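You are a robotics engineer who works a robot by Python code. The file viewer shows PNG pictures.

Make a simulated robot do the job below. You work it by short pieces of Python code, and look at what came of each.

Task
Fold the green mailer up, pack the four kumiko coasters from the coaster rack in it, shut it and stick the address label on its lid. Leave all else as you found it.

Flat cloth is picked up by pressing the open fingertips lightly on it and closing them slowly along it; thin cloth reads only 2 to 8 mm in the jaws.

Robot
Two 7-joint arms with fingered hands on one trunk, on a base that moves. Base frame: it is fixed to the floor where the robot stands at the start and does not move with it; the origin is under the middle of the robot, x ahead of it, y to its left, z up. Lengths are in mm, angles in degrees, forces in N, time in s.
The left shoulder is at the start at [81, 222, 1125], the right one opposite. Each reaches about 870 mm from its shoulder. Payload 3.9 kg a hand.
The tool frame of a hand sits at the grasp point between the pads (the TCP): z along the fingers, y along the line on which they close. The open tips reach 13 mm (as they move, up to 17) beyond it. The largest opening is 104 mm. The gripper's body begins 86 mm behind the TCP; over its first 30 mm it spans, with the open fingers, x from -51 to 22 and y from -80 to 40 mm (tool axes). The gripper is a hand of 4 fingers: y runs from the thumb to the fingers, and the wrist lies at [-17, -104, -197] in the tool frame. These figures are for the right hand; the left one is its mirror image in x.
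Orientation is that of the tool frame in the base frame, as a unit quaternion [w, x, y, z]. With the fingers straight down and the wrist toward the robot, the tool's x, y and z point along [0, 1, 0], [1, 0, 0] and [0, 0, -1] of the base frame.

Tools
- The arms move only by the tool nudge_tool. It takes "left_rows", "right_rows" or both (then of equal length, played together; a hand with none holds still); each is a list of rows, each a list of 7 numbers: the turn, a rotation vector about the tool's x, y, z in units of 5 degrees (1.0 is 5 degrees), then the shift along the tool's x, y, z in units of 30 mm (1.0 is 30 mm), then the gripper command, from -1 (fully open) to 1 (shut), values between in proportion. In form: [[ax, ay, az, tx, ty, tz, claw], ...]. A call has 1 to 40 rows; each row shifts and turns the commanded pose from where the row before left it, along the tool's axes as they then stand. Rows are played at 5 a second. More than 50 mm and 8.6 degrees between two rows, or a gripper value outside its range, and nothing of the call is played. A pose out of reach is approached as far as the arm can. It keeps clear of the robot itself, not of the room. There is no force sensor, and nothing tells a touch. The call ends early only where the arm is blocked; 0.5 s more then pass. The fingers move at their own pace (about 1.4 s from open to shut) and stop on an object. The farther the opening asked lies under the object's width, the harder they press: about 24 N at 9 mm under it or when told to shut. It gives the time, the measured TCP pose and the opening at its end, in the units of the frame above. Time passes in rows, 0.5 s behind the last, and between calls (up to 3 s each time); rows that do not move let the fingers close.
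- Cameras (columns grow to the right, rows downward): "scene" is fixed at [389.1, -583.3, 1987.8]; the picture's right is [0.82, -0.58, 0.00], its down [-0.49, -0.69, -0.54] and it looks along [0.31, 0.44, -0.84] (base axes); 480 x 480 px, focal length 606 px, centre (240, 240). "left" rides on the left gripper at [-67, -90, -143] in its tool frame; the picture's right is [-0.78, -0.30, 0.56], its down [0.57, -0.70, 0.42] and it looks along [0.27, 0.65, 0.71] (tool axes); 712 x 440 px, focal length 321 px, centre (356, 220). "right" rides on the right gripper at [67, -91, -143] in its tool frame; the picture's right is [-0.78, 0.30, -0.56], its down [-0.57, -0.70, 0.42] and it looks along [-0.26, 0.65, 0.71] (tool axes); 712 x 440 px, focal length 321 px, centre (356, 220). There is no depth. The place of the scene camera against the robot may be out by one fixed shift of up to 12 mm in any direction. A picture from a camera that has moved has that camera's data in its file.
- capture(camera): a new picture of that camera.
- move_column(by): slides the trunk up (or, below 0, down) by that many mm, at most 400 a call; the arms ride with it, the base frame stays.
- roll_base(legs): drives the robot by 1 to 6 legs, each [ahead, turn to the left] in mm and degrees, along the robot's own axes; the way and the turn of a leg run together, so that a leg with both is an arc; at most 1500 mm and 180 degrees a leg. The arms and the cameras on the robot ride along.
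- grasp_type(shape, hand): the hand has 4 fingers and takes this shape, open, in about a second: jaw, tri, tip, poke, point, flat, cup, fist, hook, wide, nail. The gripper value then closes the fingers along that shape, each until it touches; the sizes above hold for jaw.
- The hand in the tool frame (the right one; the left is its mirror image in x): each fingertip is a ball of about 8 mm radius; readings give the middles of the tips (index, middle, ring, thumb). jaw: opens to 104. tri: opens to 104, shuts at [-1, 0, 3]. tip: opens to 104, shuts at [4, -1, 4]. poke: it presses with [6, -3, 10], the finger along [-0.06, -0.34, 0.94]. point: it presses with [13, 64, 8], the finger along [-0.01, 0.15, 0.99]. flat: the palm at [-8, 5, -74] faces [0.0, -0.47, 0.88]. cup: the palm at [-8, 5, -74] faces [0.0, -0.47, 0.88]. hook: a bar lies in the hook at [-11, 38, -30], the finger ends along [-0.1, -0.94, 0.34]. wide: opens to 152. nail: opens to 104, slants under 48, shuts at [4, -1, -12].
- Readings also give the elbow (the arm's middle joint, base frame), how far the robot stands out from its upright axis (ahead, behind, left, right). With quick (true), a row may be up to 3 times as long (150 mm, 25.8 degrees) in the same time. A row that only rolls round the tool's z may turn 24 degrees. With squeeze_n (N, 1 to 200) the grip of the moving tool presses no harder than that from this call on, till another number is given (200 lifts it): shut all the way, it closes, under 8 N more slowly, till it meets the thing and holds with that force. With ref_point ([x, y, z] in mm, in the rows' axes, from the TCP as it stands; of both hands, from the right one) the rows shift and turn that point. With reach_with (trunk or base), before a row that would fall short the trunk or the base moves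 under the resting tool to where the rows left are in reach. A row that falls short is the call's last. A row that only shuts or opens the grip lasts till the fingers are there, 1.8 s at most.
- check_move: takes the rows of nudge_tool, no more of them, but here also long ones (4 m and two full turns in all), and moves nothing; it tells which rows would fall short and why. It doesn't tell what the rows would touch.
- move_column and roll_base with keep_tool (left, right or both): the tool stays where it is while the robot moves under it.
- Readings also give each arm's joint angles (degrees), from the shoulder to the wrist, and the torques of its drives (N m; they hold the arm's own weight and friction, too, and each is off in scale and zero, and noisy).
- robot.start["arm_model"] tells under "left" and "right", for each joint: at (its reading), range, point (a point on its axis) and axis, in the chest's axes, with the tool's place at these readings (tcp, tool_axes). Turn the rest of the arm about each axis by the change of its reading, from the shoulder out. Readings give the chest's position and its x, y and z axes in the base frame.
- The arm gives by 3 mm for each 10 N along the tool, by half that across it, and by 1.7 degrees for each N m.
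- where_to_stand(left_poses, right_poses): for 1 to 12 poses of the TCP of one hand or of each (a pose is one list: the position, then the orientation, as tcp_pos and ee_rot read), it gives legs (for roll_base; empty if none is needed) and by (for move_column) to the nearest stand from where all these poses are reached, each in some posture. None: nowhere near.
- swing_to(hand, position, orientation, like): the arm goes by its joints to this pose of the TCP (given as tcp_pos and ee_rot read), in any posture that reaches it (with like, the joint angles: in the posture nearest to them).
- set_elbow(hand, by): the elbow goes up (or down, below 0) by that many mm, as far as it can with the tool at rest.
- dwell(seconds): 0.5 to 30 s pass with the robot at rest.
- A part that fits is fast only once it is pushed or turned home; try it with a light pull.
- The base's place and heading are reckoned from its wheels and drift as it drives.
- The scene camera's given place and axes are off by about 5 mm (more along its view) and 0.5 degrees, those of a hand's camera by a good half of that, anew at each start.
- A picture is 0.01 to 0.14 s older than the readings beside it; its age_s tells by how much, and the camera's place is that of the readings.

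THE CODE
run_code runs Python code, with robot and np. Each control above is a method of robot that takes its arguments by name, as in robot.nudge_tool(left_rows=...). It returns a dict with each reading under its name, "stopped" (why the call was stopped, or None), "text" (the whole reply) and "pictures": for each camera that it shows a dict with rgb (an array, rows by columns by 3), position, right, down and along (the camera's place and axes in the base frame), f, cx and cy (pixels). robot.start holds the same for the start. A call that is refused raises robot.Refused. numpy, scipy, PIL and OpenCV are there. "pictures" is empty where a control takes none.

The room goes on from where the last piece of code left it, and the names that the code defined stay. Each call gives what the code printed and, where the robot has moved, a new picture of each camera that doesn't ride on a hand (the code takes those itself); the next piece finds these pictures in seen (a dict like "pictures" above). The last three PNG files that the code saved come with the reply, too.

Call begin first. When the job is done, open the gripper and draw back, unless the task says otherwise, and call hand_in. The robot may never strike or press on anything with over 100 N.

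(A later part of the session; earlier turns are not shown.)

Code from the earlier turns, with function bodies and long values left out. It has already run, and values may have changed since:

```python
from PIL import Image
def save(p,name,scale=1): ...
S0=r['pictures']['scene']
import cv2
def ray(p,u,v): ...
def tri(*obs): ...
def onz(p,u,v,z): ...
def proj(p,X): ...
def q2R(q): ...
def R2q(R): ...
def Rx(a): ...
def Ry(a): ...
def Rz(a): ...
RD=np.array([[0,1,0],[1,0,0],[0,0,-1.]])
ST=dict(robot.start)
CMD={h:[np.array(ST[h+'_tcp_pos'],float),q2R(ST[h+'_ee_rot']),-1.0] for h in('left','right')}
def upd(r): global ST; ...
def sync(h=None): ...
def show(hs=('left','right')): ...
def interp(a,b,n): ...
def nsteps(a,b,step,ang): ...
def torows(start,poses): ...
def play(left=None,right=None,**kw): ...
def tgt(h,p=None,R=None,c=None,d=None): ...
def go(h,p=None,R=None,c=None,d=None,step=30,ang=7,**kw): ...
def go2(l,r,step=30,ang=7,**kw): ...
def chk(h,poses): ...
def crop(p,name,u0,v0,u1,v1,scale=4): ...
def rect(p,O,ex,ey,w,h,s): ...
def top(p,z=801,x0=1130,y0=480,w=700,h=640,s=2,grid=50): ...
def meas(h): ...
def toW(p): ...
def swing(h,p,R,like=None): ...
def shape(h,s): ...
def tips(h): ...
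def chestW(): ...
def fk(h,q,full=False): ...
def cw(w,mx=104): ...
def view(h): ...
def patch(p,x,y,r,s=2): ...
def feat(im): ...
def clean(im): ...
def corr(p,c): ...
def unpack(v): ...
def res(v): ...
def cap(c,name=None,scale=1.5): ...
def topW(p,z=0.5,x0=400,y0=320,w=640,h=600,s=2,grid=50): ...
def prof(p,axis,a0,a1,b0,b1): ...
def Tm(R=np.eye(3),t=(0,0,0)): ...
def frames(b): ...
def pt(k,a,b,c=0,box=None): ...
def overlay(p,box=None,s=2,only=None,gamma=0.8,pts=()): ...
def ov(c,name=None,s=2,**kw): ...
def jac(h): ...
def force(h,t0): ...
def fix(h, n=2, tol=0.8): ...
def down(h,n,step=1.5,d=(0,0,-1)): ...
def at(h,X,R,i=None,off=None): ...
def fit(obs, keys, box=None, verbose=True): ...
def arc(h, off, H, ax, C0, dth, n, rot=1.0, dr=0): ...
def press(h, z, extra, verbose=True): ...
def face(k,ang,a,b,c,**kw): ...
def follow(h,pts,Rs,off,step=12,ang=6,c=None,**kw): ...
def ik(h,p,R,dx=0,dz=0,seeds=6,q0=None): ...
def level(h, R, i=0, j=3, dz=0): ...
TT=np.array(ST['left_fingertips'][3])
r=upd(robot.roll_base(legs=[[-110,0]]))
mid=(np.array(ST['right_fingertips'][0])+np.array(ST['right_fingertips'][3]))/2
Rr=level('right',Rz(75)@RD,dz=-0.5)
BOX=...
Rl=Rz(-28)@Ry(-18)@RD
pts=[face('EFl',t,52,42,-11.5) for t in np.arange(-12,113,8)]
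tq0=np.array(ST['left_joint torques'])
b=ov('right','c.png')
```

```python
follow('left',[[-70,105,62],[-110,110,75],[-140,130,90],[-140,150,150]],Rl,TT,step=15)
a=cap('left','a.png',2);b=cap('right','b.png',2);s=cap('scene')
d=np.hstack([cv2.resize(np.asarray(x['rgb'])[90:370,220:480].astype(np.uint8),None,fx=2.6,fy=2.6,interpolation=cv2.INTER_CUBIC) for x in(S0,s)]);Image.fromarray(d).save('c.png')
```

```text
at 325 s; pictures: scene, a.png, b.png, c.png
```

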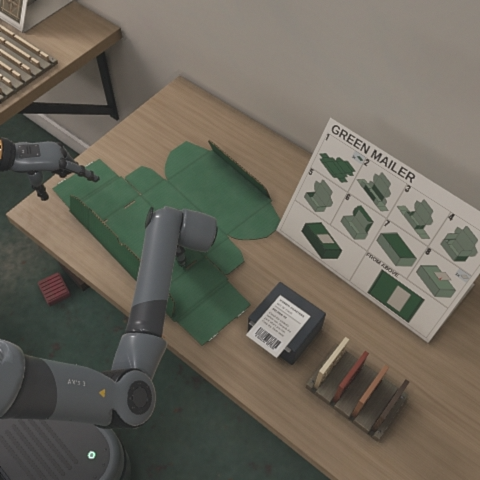

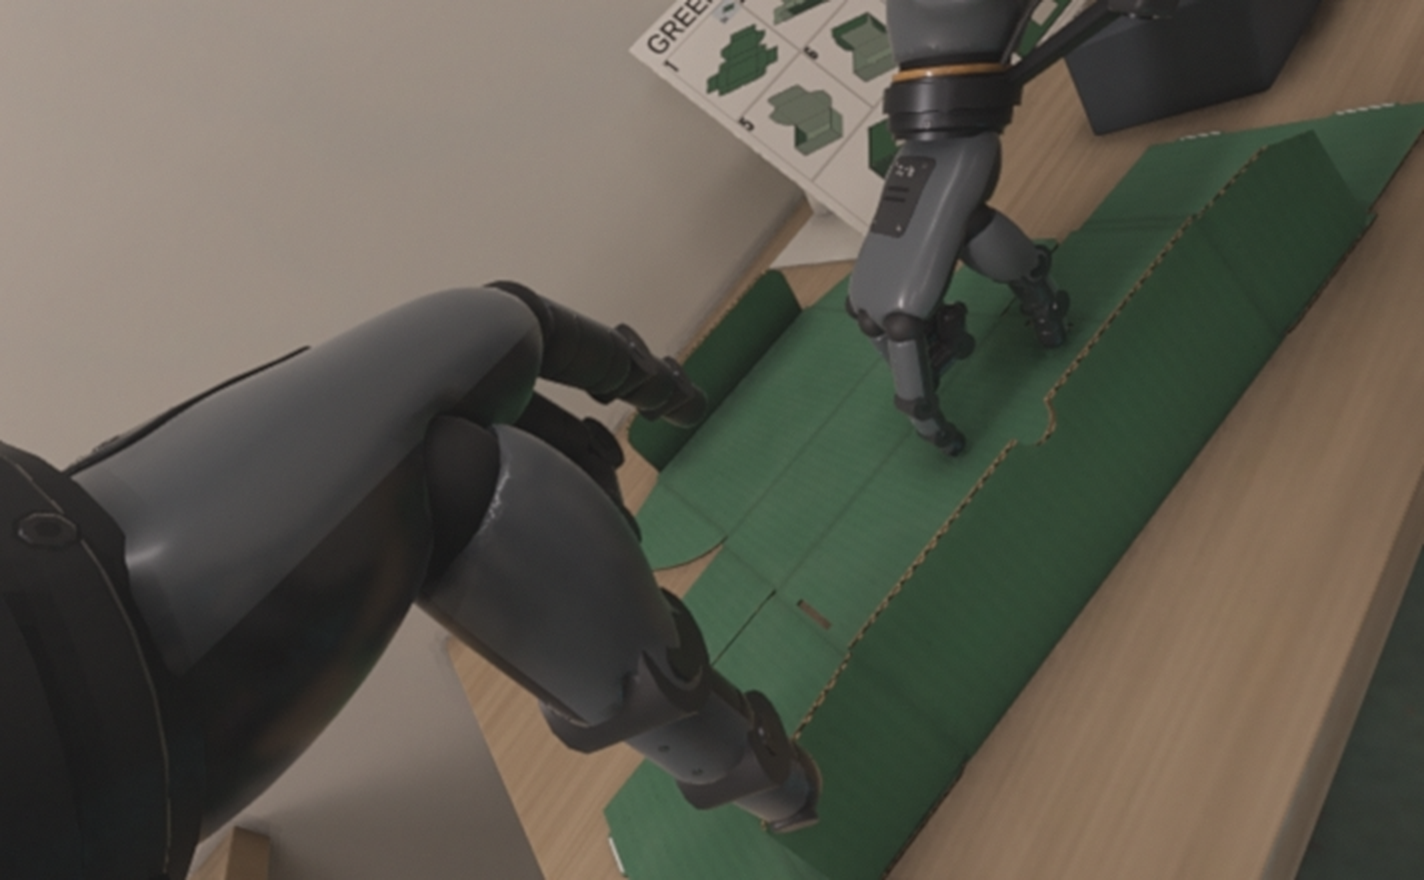

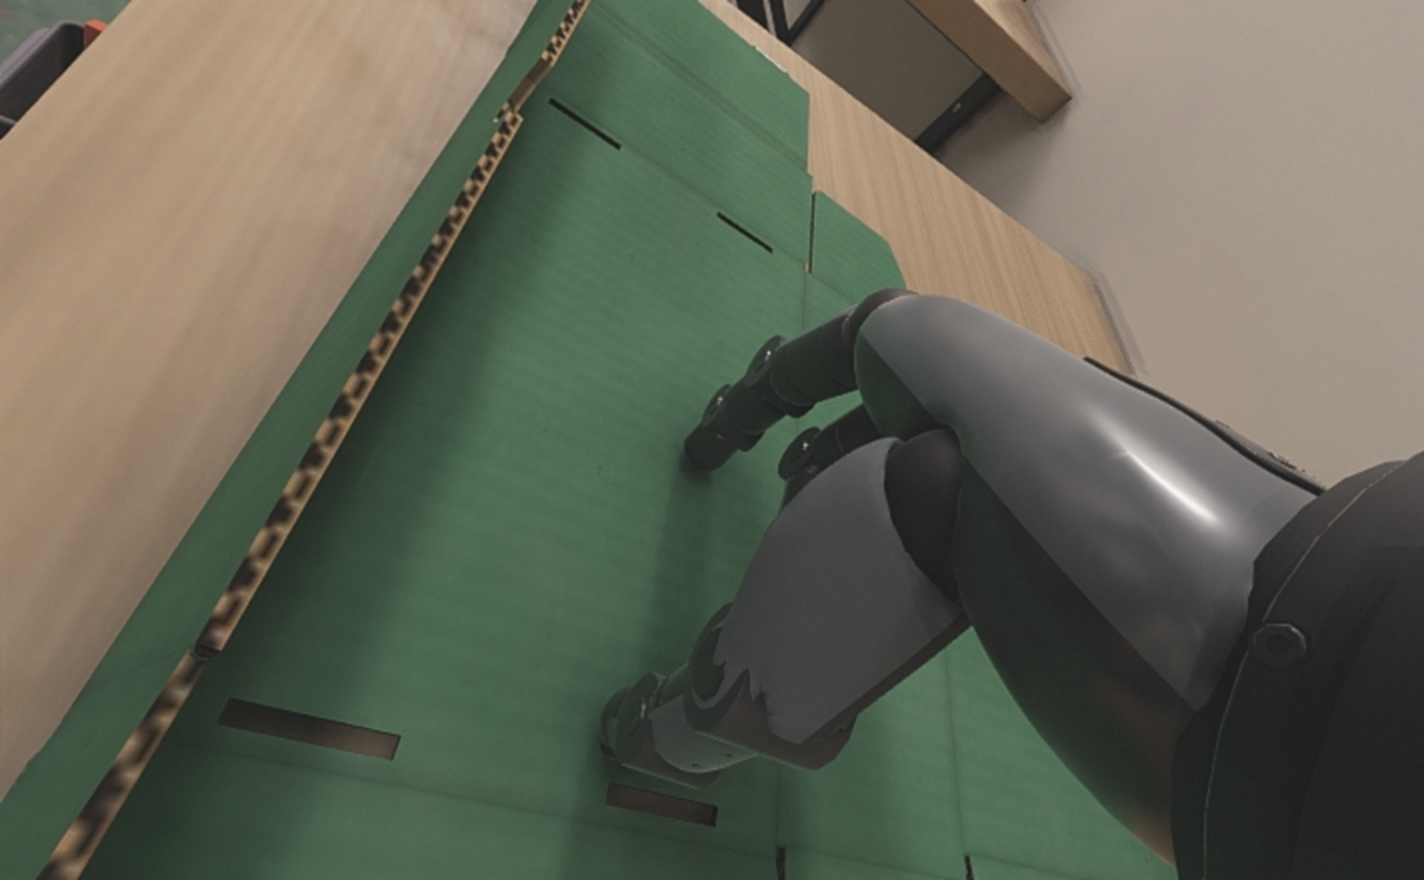

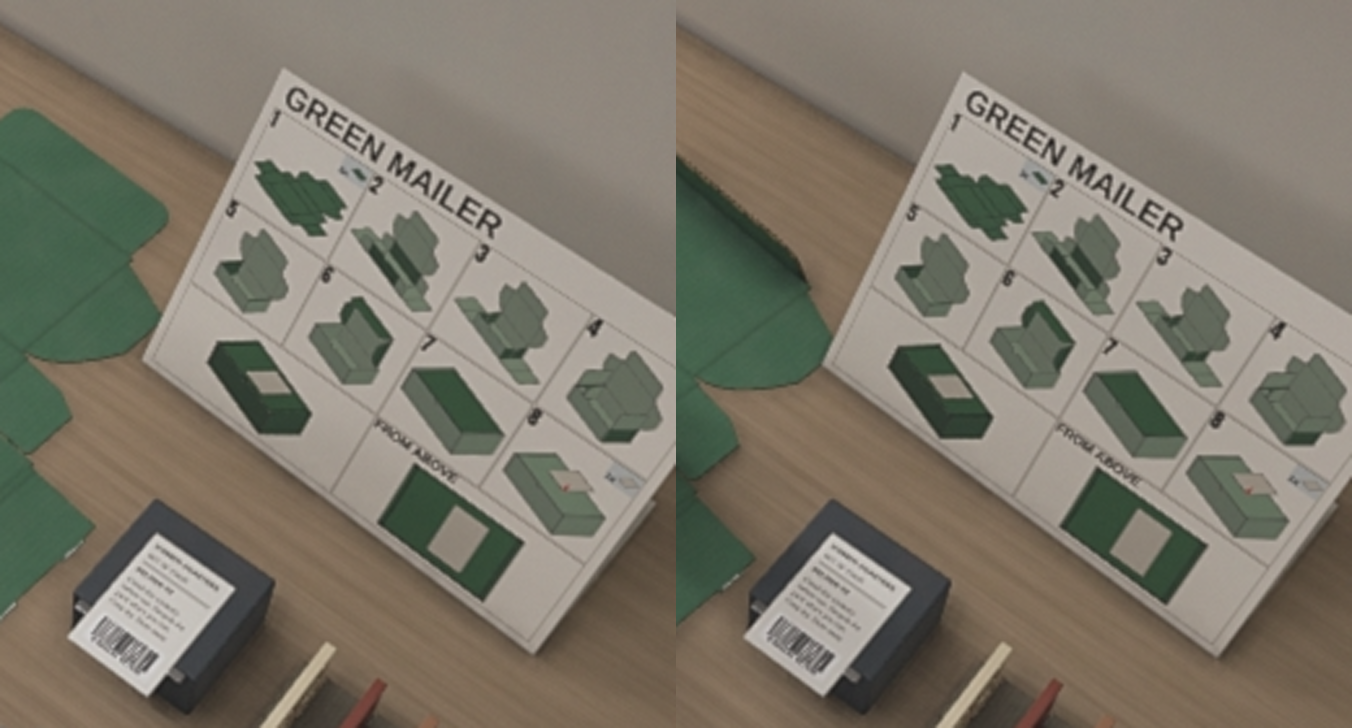

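```python
BOX['EFl']=0
BOX=fit([(b,310/2,730/2,'floor',-40.5,-114,.7),(b,661/2,805/2,'floor',40.5,-114,.7),(b,585/2,123/2,'floor',-40.5,114,.7),(b,745/2,232/2,'floor',40.5,114,.7),(b,512/2,117/2,'F',76.5,10),(b,207/2,648/2,'F',76.5,118),(a,1050/2,400/2,'F',76.5,10),(a,1014/2,441/2,'F',76.5,-10)],['x','y','yaw','F'])
go('right',d=[0,0,30],step=14);sync();go('right',d=[0,0,110]);go('left',d=[0,70,30])
shape('right','jaw')
Rr=Rz(BOX['yaw'])@Ry(BOX['F']-90)@RD
G=pt('F',56,45);print(G)
chk('right',[[G+[0,0,80],Rr],[G,Rr],[G,Rz(BOX['yaw'])@RD]])
```

```text
{'x': -16.5, 'y': -8.9, 'yaw': -2.8, 'F': 104.7} res [ 0.4 -2.2 -0.9 -1.3 -0.3  1.4 -0.4  1.3  3.3 -1.3 -0.2  1.   0.9 -0.1  4.3 -2.3]
[-81.  -50.8  53.7]
every row is in reach
right fingertips at the last pose, as now bent (base frame): [[653.0, 115.0, 851.0], [652.0, 91.0, 850.0], [655.0, 69.0, 852.0], [538.0, 87.0, 853.0]]
at 334 s; pictures: scene
```

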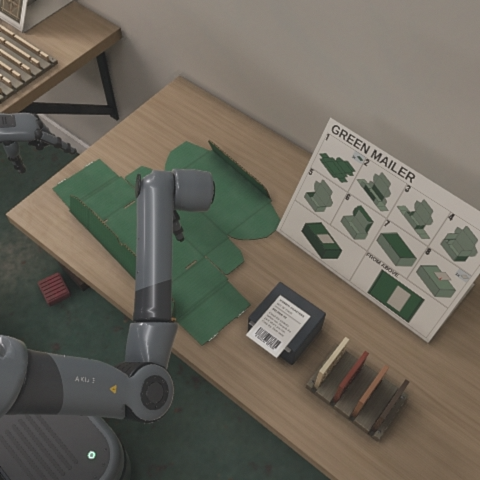

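```python
Rr=Rz(BOX['yaw'])@RD;JC=np.array([0,0,3.5])
G=pt('F',57,50)
sync('right');go('right',p=G+[0,0,70]-Rr@JC,R=Rr,c=cw(60));go('right',p=G-Rr@JC,step=15);fix('right')
go('right',c=1.0,squeeze_n=24);go('right');print(ST['right_gripper_width'],ST['right_fingertips'])
B0=dict(BOX);BOX.update(x=-20,y=8,yaw=0)
Gn=pt('F',57,50);Rr=RD.copy()
sync('right');go('right',d=Gn-G,R=Rr,step=4,ang=1);show(['right'])
a=ov('left','a.png');b=ov('right','b.png')
```

```text
0.0 [[7.4, 3.6, 3.3], [-10.6, 4.0, 4.1], [-29.9, 4.5, 0.1], [-0.2, -9.8, 2.6]]
right p [-80.1 -42.   57.9] err [-0.1 -1.  -0.7] rerr [ 0.2 -0.  -0.4] w 0.0 q [  5.3  18.9 -49.  116.7 -13.2 -82.9  53.6]
t 345.5 stopped None
at 347 s; pictures: scene, a.png, b.png
```

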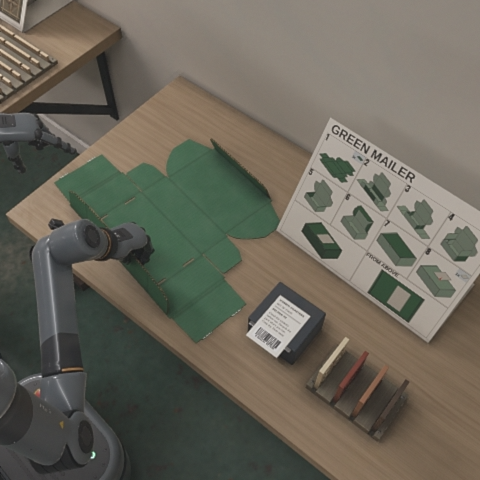

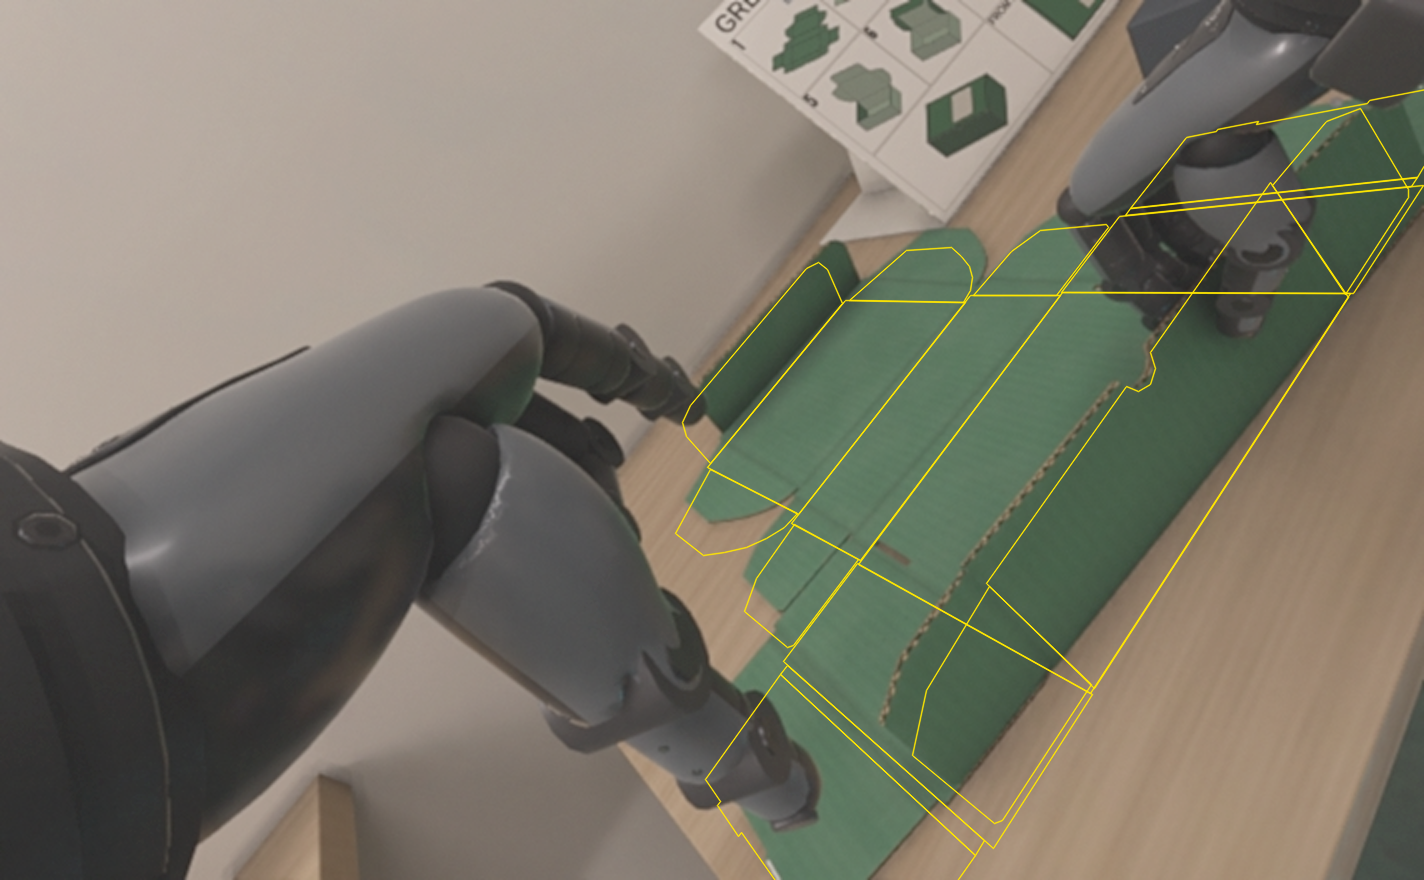

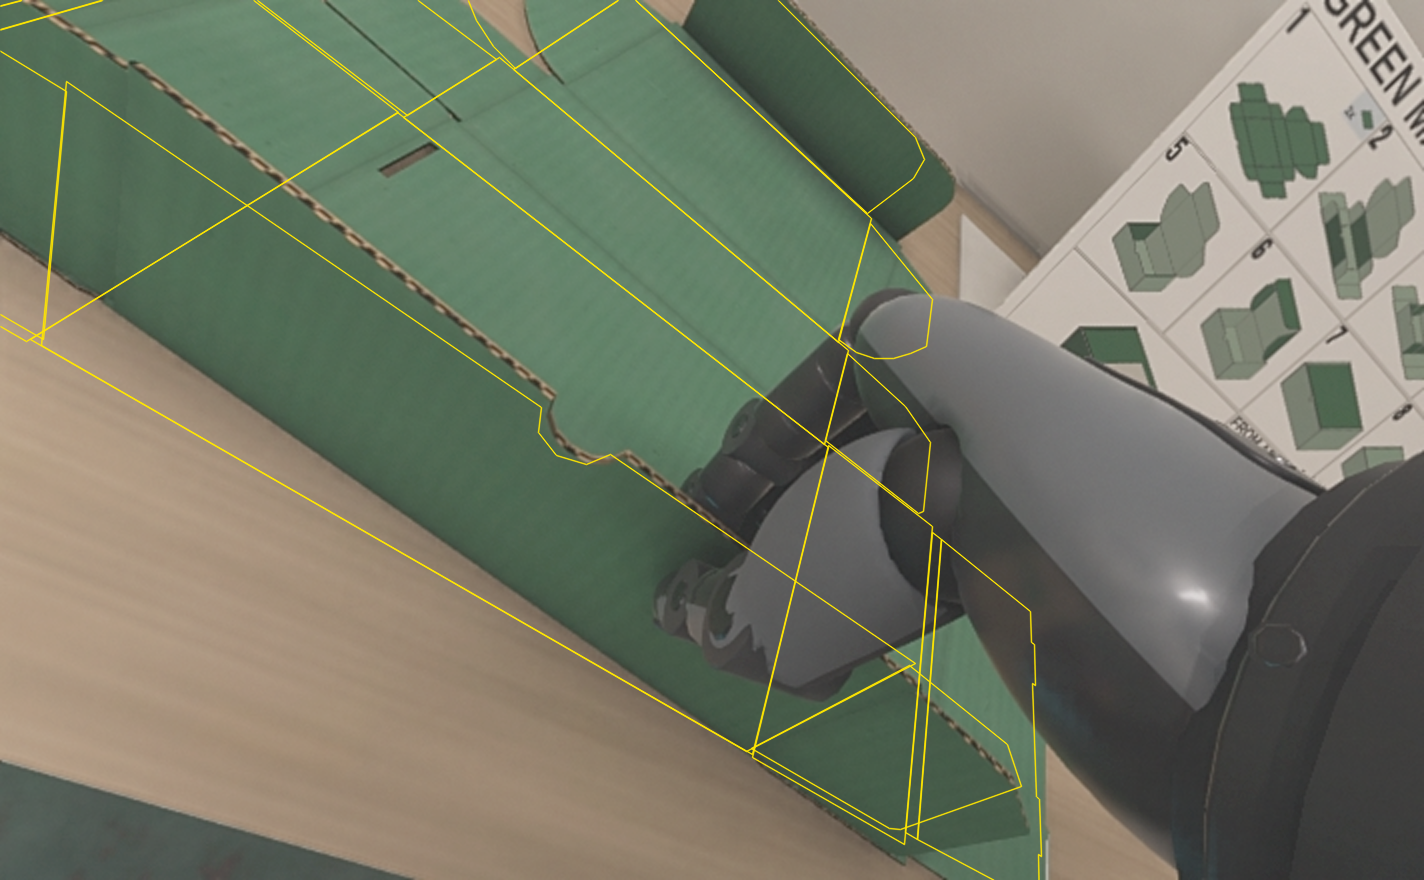

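```python
BOX=fit([(b,409/2,159/2,'floor',40.5,114,.7),(a,892/2,551/2,'floor',40.5,114,.7),(b,553/2,397/2,'F',76.5,-10),(b,628/2,455/2,'F',76.5,10),(b,132/2,62/2,'F',76.5,-118),(a,1118/2,383/2,'F',76.5,-10),(a,686/2,497/2,'Wl',67.5,-118.5)],['x','y','yaw','F'])
go('right',R=Rz(10)@RD,ang=1.5);go('right',R=Rz(3)@RD,ang=1.5)
BOX.update(x=-20,y=8,yaw=0)
a=ov('left','a.png');b=ov('right','b.png');print(ST['right_fingertips'])
```

```text
{'x': -10.9, 'y': 1.0, 'yaw': -4.8, 'F': 99.4} res [ 1.   0.2  0.6  0.4  1.7  1.2 -3.2 -1.9  0.2 -0.1  0.7 -1.5 -0.1  1.4]
[[7.5, 4.9, 2.8], [-10.9, 2.4, 4.6], [-30.4, 2.6, -0.9], [0.9, -9.1, 2.6]]
at 353 s; pictures: scene, a.png, b.png
```

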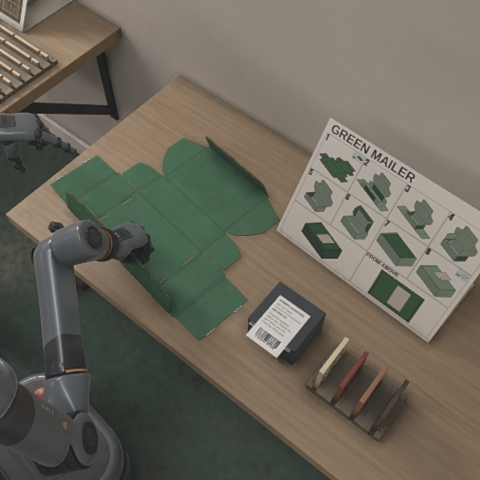

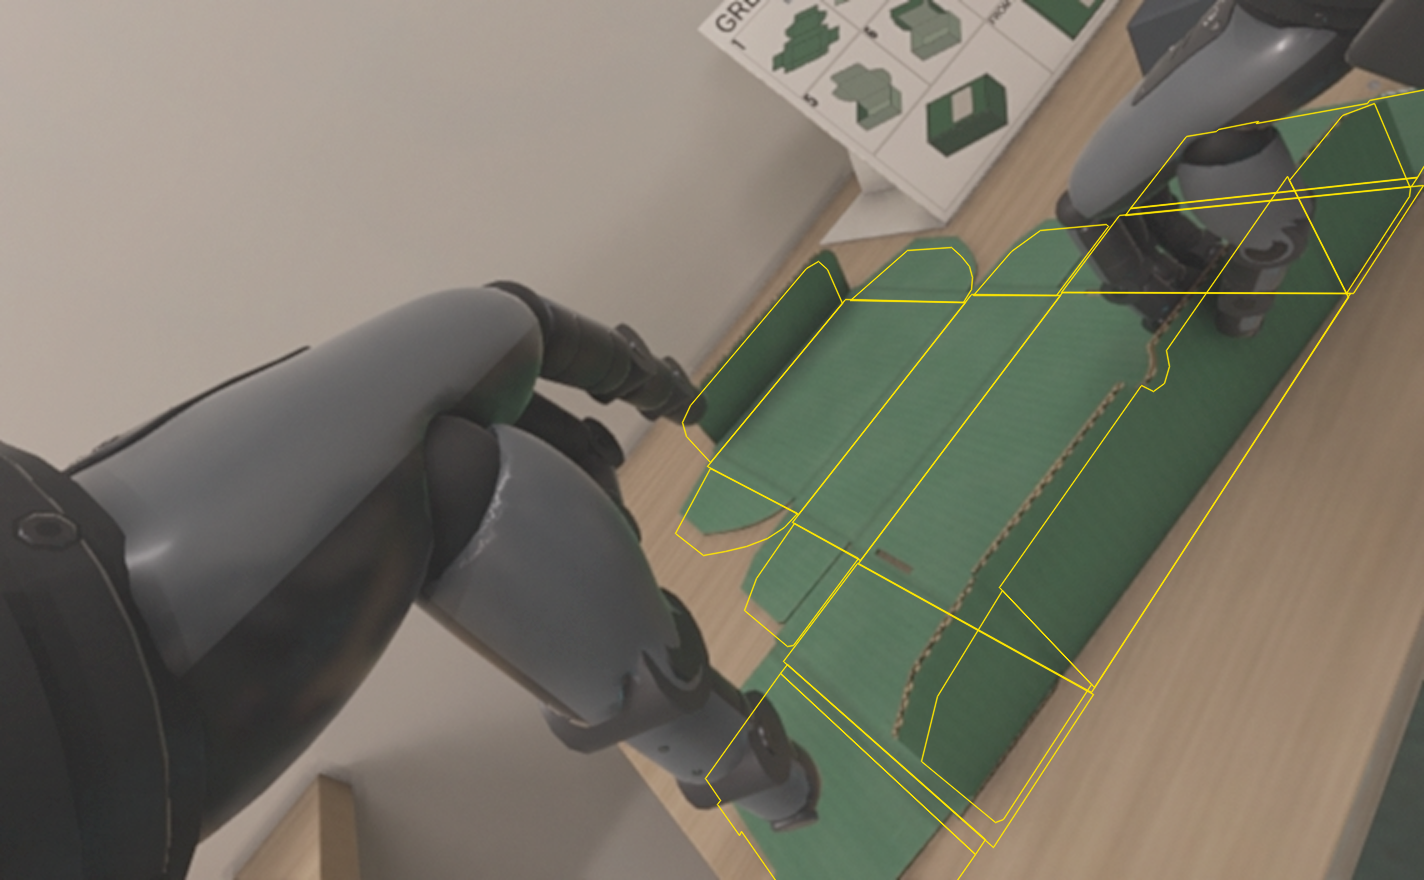

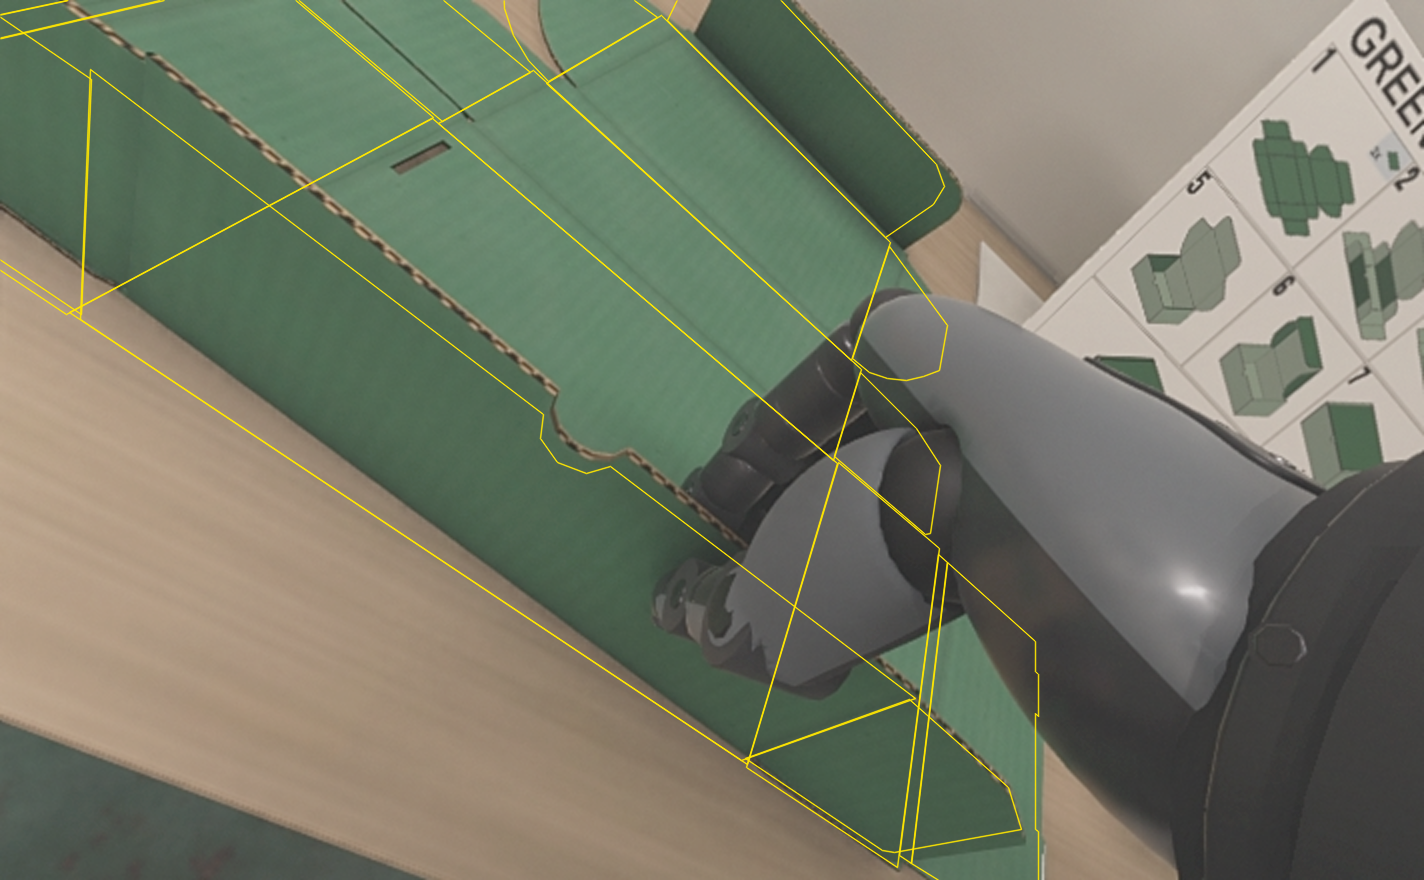

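```python
go('right',R=Rz(7.5)@RD,ang=1.5);go('right',R=Rz(5.5)@RD,ang=1.5)
sync('right');tq0=np.array(ST['right_joint torques'])
go('right',d=[0,0,-7],step=3);print(force('right',tq0))
go('right',d=[-12,0,0],R=Ry(-10)@CMD['right'][1],step=3,ang=3);print(force('right',tq0));show(['right'])
BOX.update(x=-12,y=7,yaw=0,F=86)
a=ov('left','a.png');b=ov('right','b.png')
```

```text
[ 3.6 -0.2  8.1]
[8.4 3.7 6.6]
right p [-92.1 -41.7  57.9] err [-0.8  0.4  7.7] rerr [ 0.3 -0.7 -0.1] w 0.0 q [  0.   24.9 -53.3 119.5 -24.  -70.6  56.2]
t 358.7 stopped None
at 360 s; pictures: scene, a.png, b.png
```

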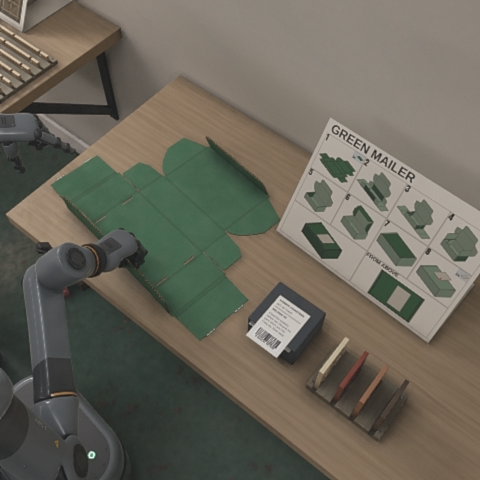

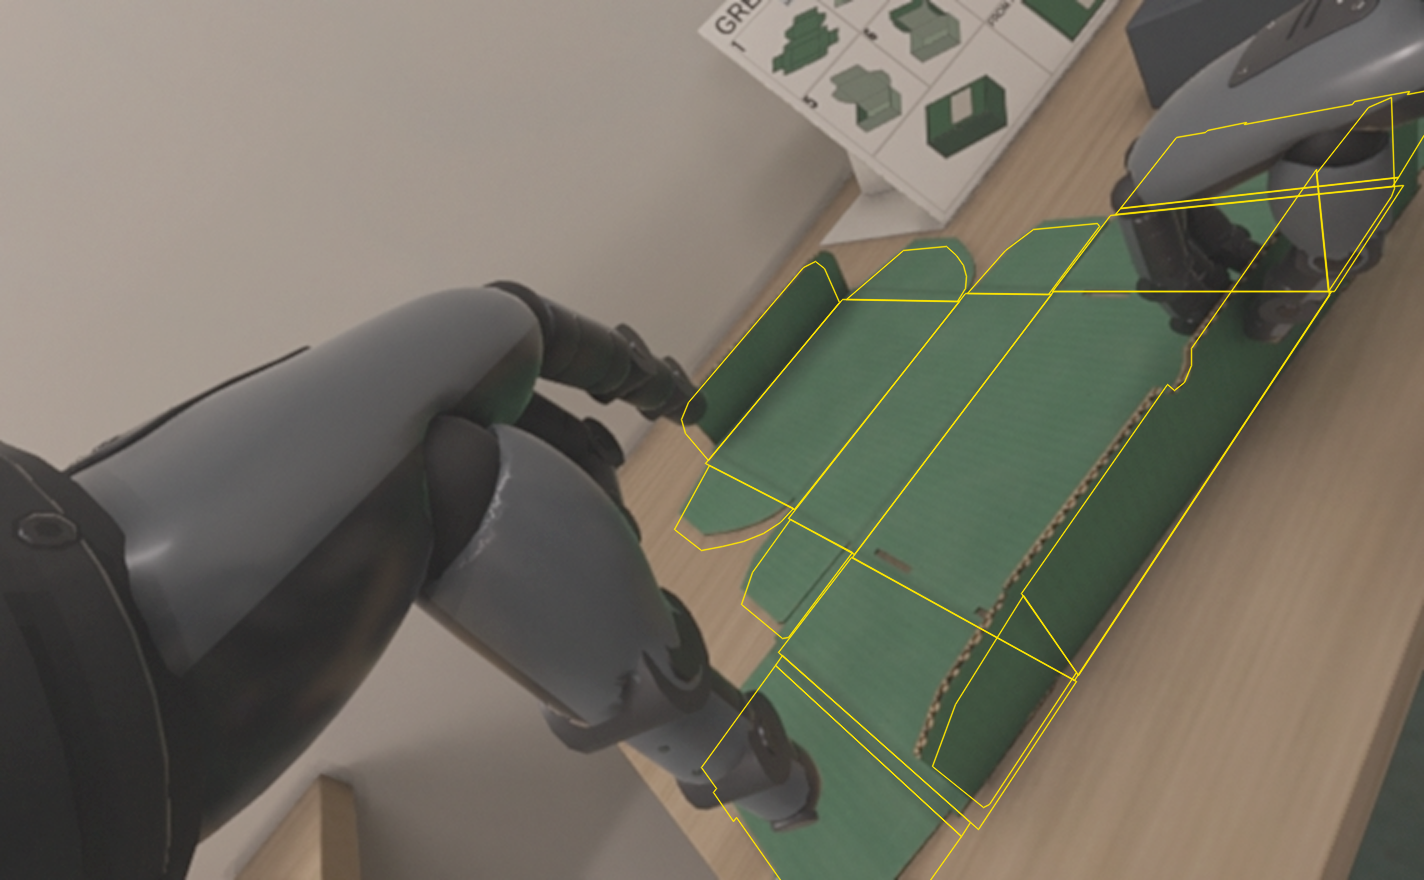

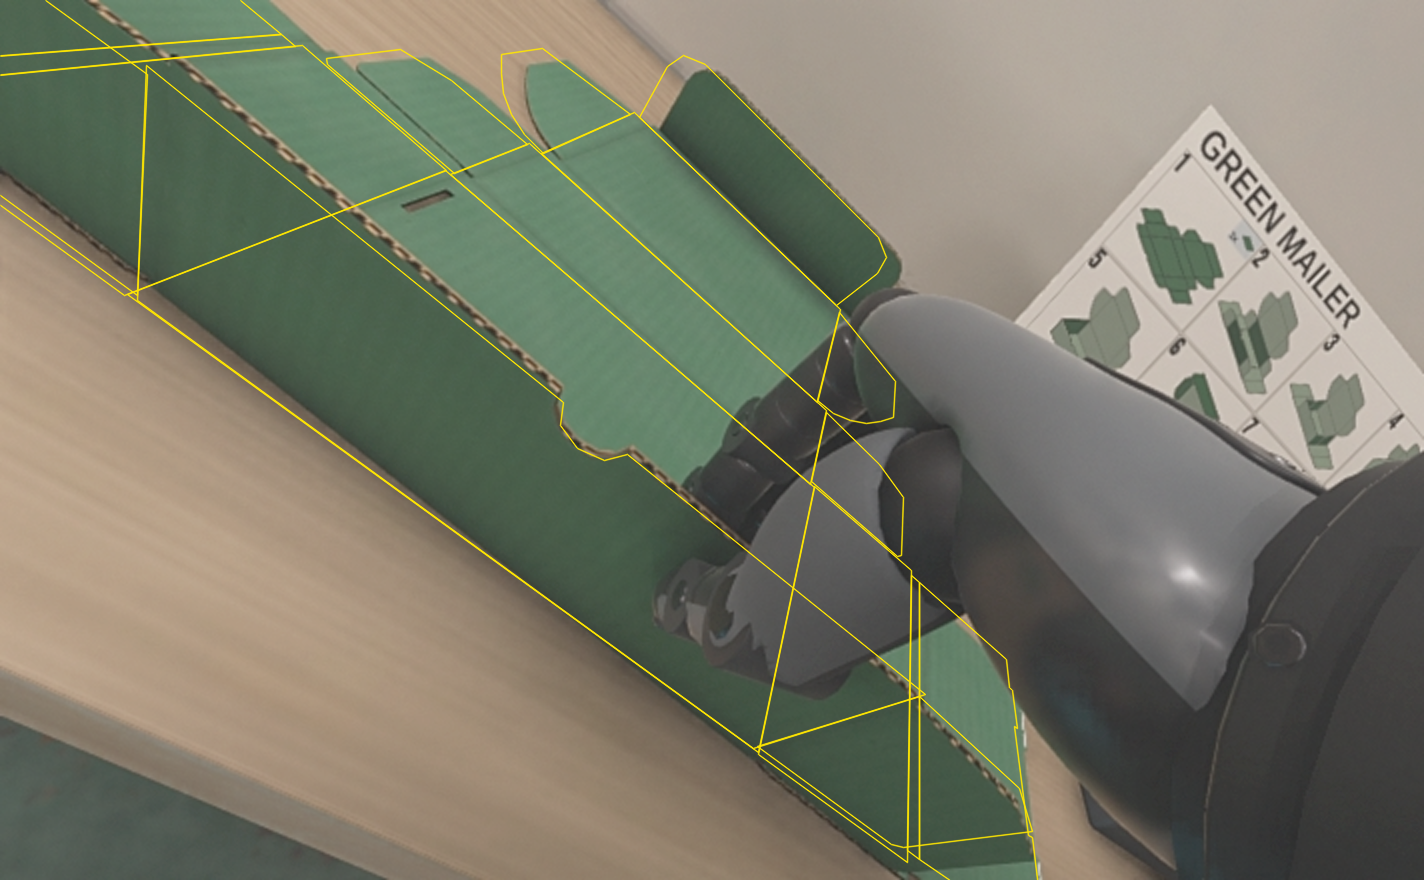

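```python
go('right',d=[-3.5,0,-7],step=3);print(force('right',tq0))
BOX=fit([(b,427/2,200/2,'floor',40.5,114,.7),(a,893/2,560/2,'floor',40.5,114,.7),(b,561/2,387/2,'F',76.5,-10),(b,633/2,451/2,'F',76.5,10),(a,1157/2,389/2,'F',76.5,-10),(a,677/2,513/2,'Wl',67.5,-118.5),(a,919/2,755/2,'EFl',72,58.5)],['x','y','yaw','F'])
BOX['F']-=3
Rl=Rz(-35)@Ry(-18)@RD
pts=[face('EFl',t,55,42,-11.5) for t in np.arange(-10,111,8)]
follow('left',[pts[0]+[0,20,80],pts[0]],Rl,TT,step=22)
tq0=np.array(ST['left_joint torques'])
follow('left',pts[1:6],Rl,TT,step=8);print(tips('left')[3],CMD['left'][0]+Rl@TT,force('left',tq0))
BOX['EFl']=30;a=ov('left','a.png');b=ov('right','b.png')
```

```text
[12.2  5.5 12.1]
{'x': -8.7, 'y': 5.4, 'yaw': -1.9, 'F': 85.4} res [-0.4  0.3 -0.6  0.7  2.   3.3 -2.7 -2.1  0.8 -1.6  0.2  1.9 -2.3 -0.5]
[-72.8 178.3  45. ] [-67.8 178.6  43.5] [-0.5 -2.3 -2.8]
at 368 s; pictures: scene, a.png, b.png
```

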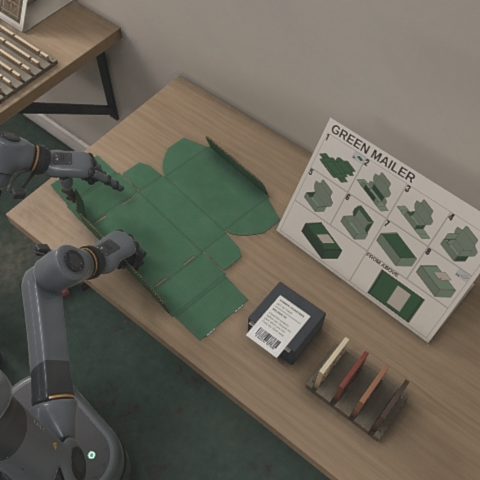

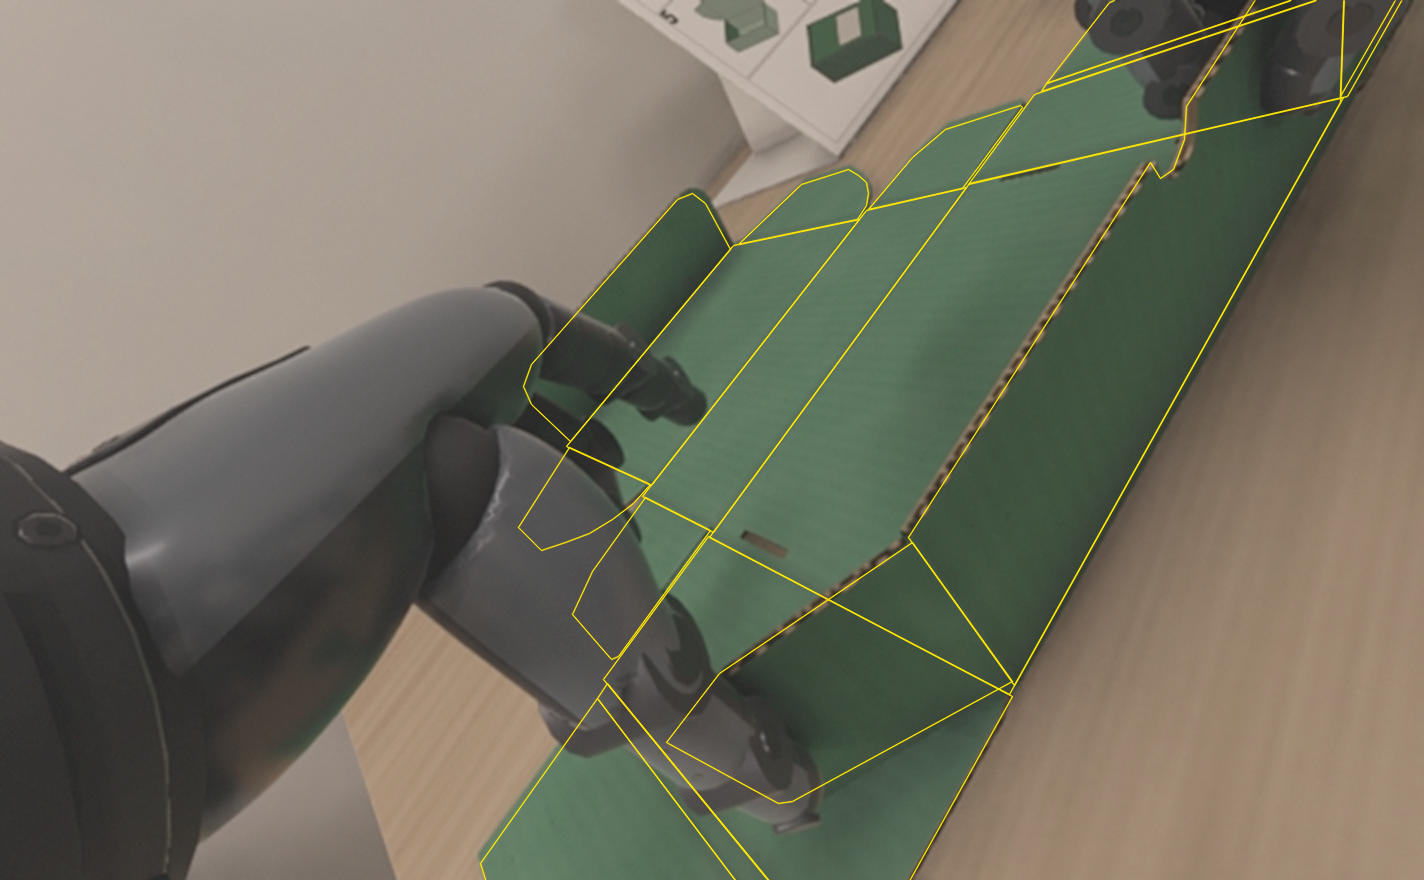

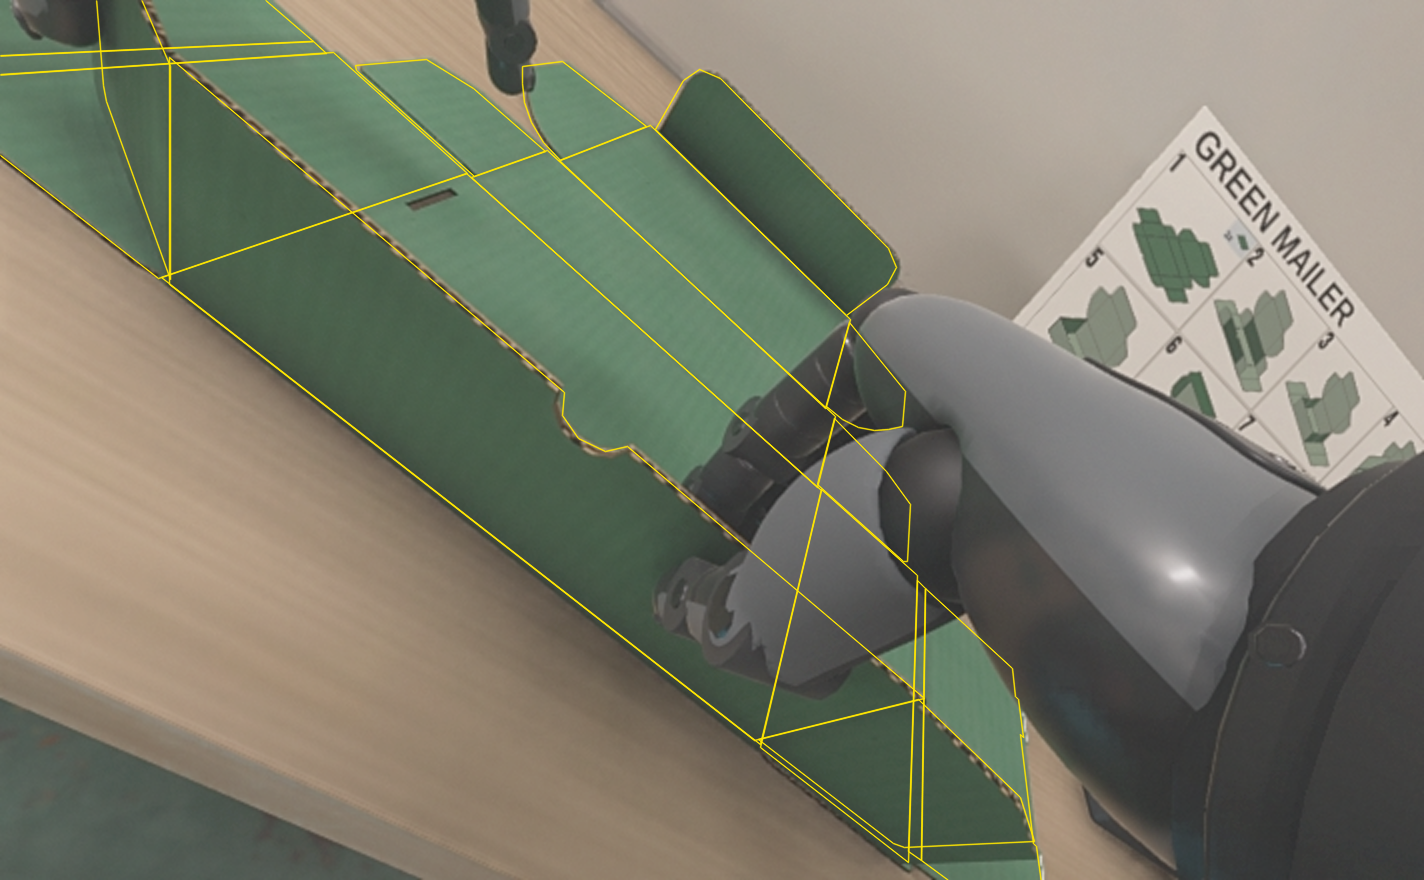

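```python
follow('left',pts[6:],Rl,TT,step=8);print(tips('left')[3],CMD['left'][0]+Rl@TT,force('left',tq0))
BOX['EFl']=110;b0=ov('right','a.png')
upd(robot.dwell(seconds=30))
follow('left',pts[::-1][1:8]+[pts[-8]+[0,0,70]],Rl,TT,step=14)
BOX['EFl']=90;b=ov('right','b.png');a=ov('left','c.png')
```

```text
[-30.6 111.3  50.6] [-32.1 116.   48.5] [-5.7  4.   0. ]
at 407 s; pictures: scene, a.png, b.png, c.png
```

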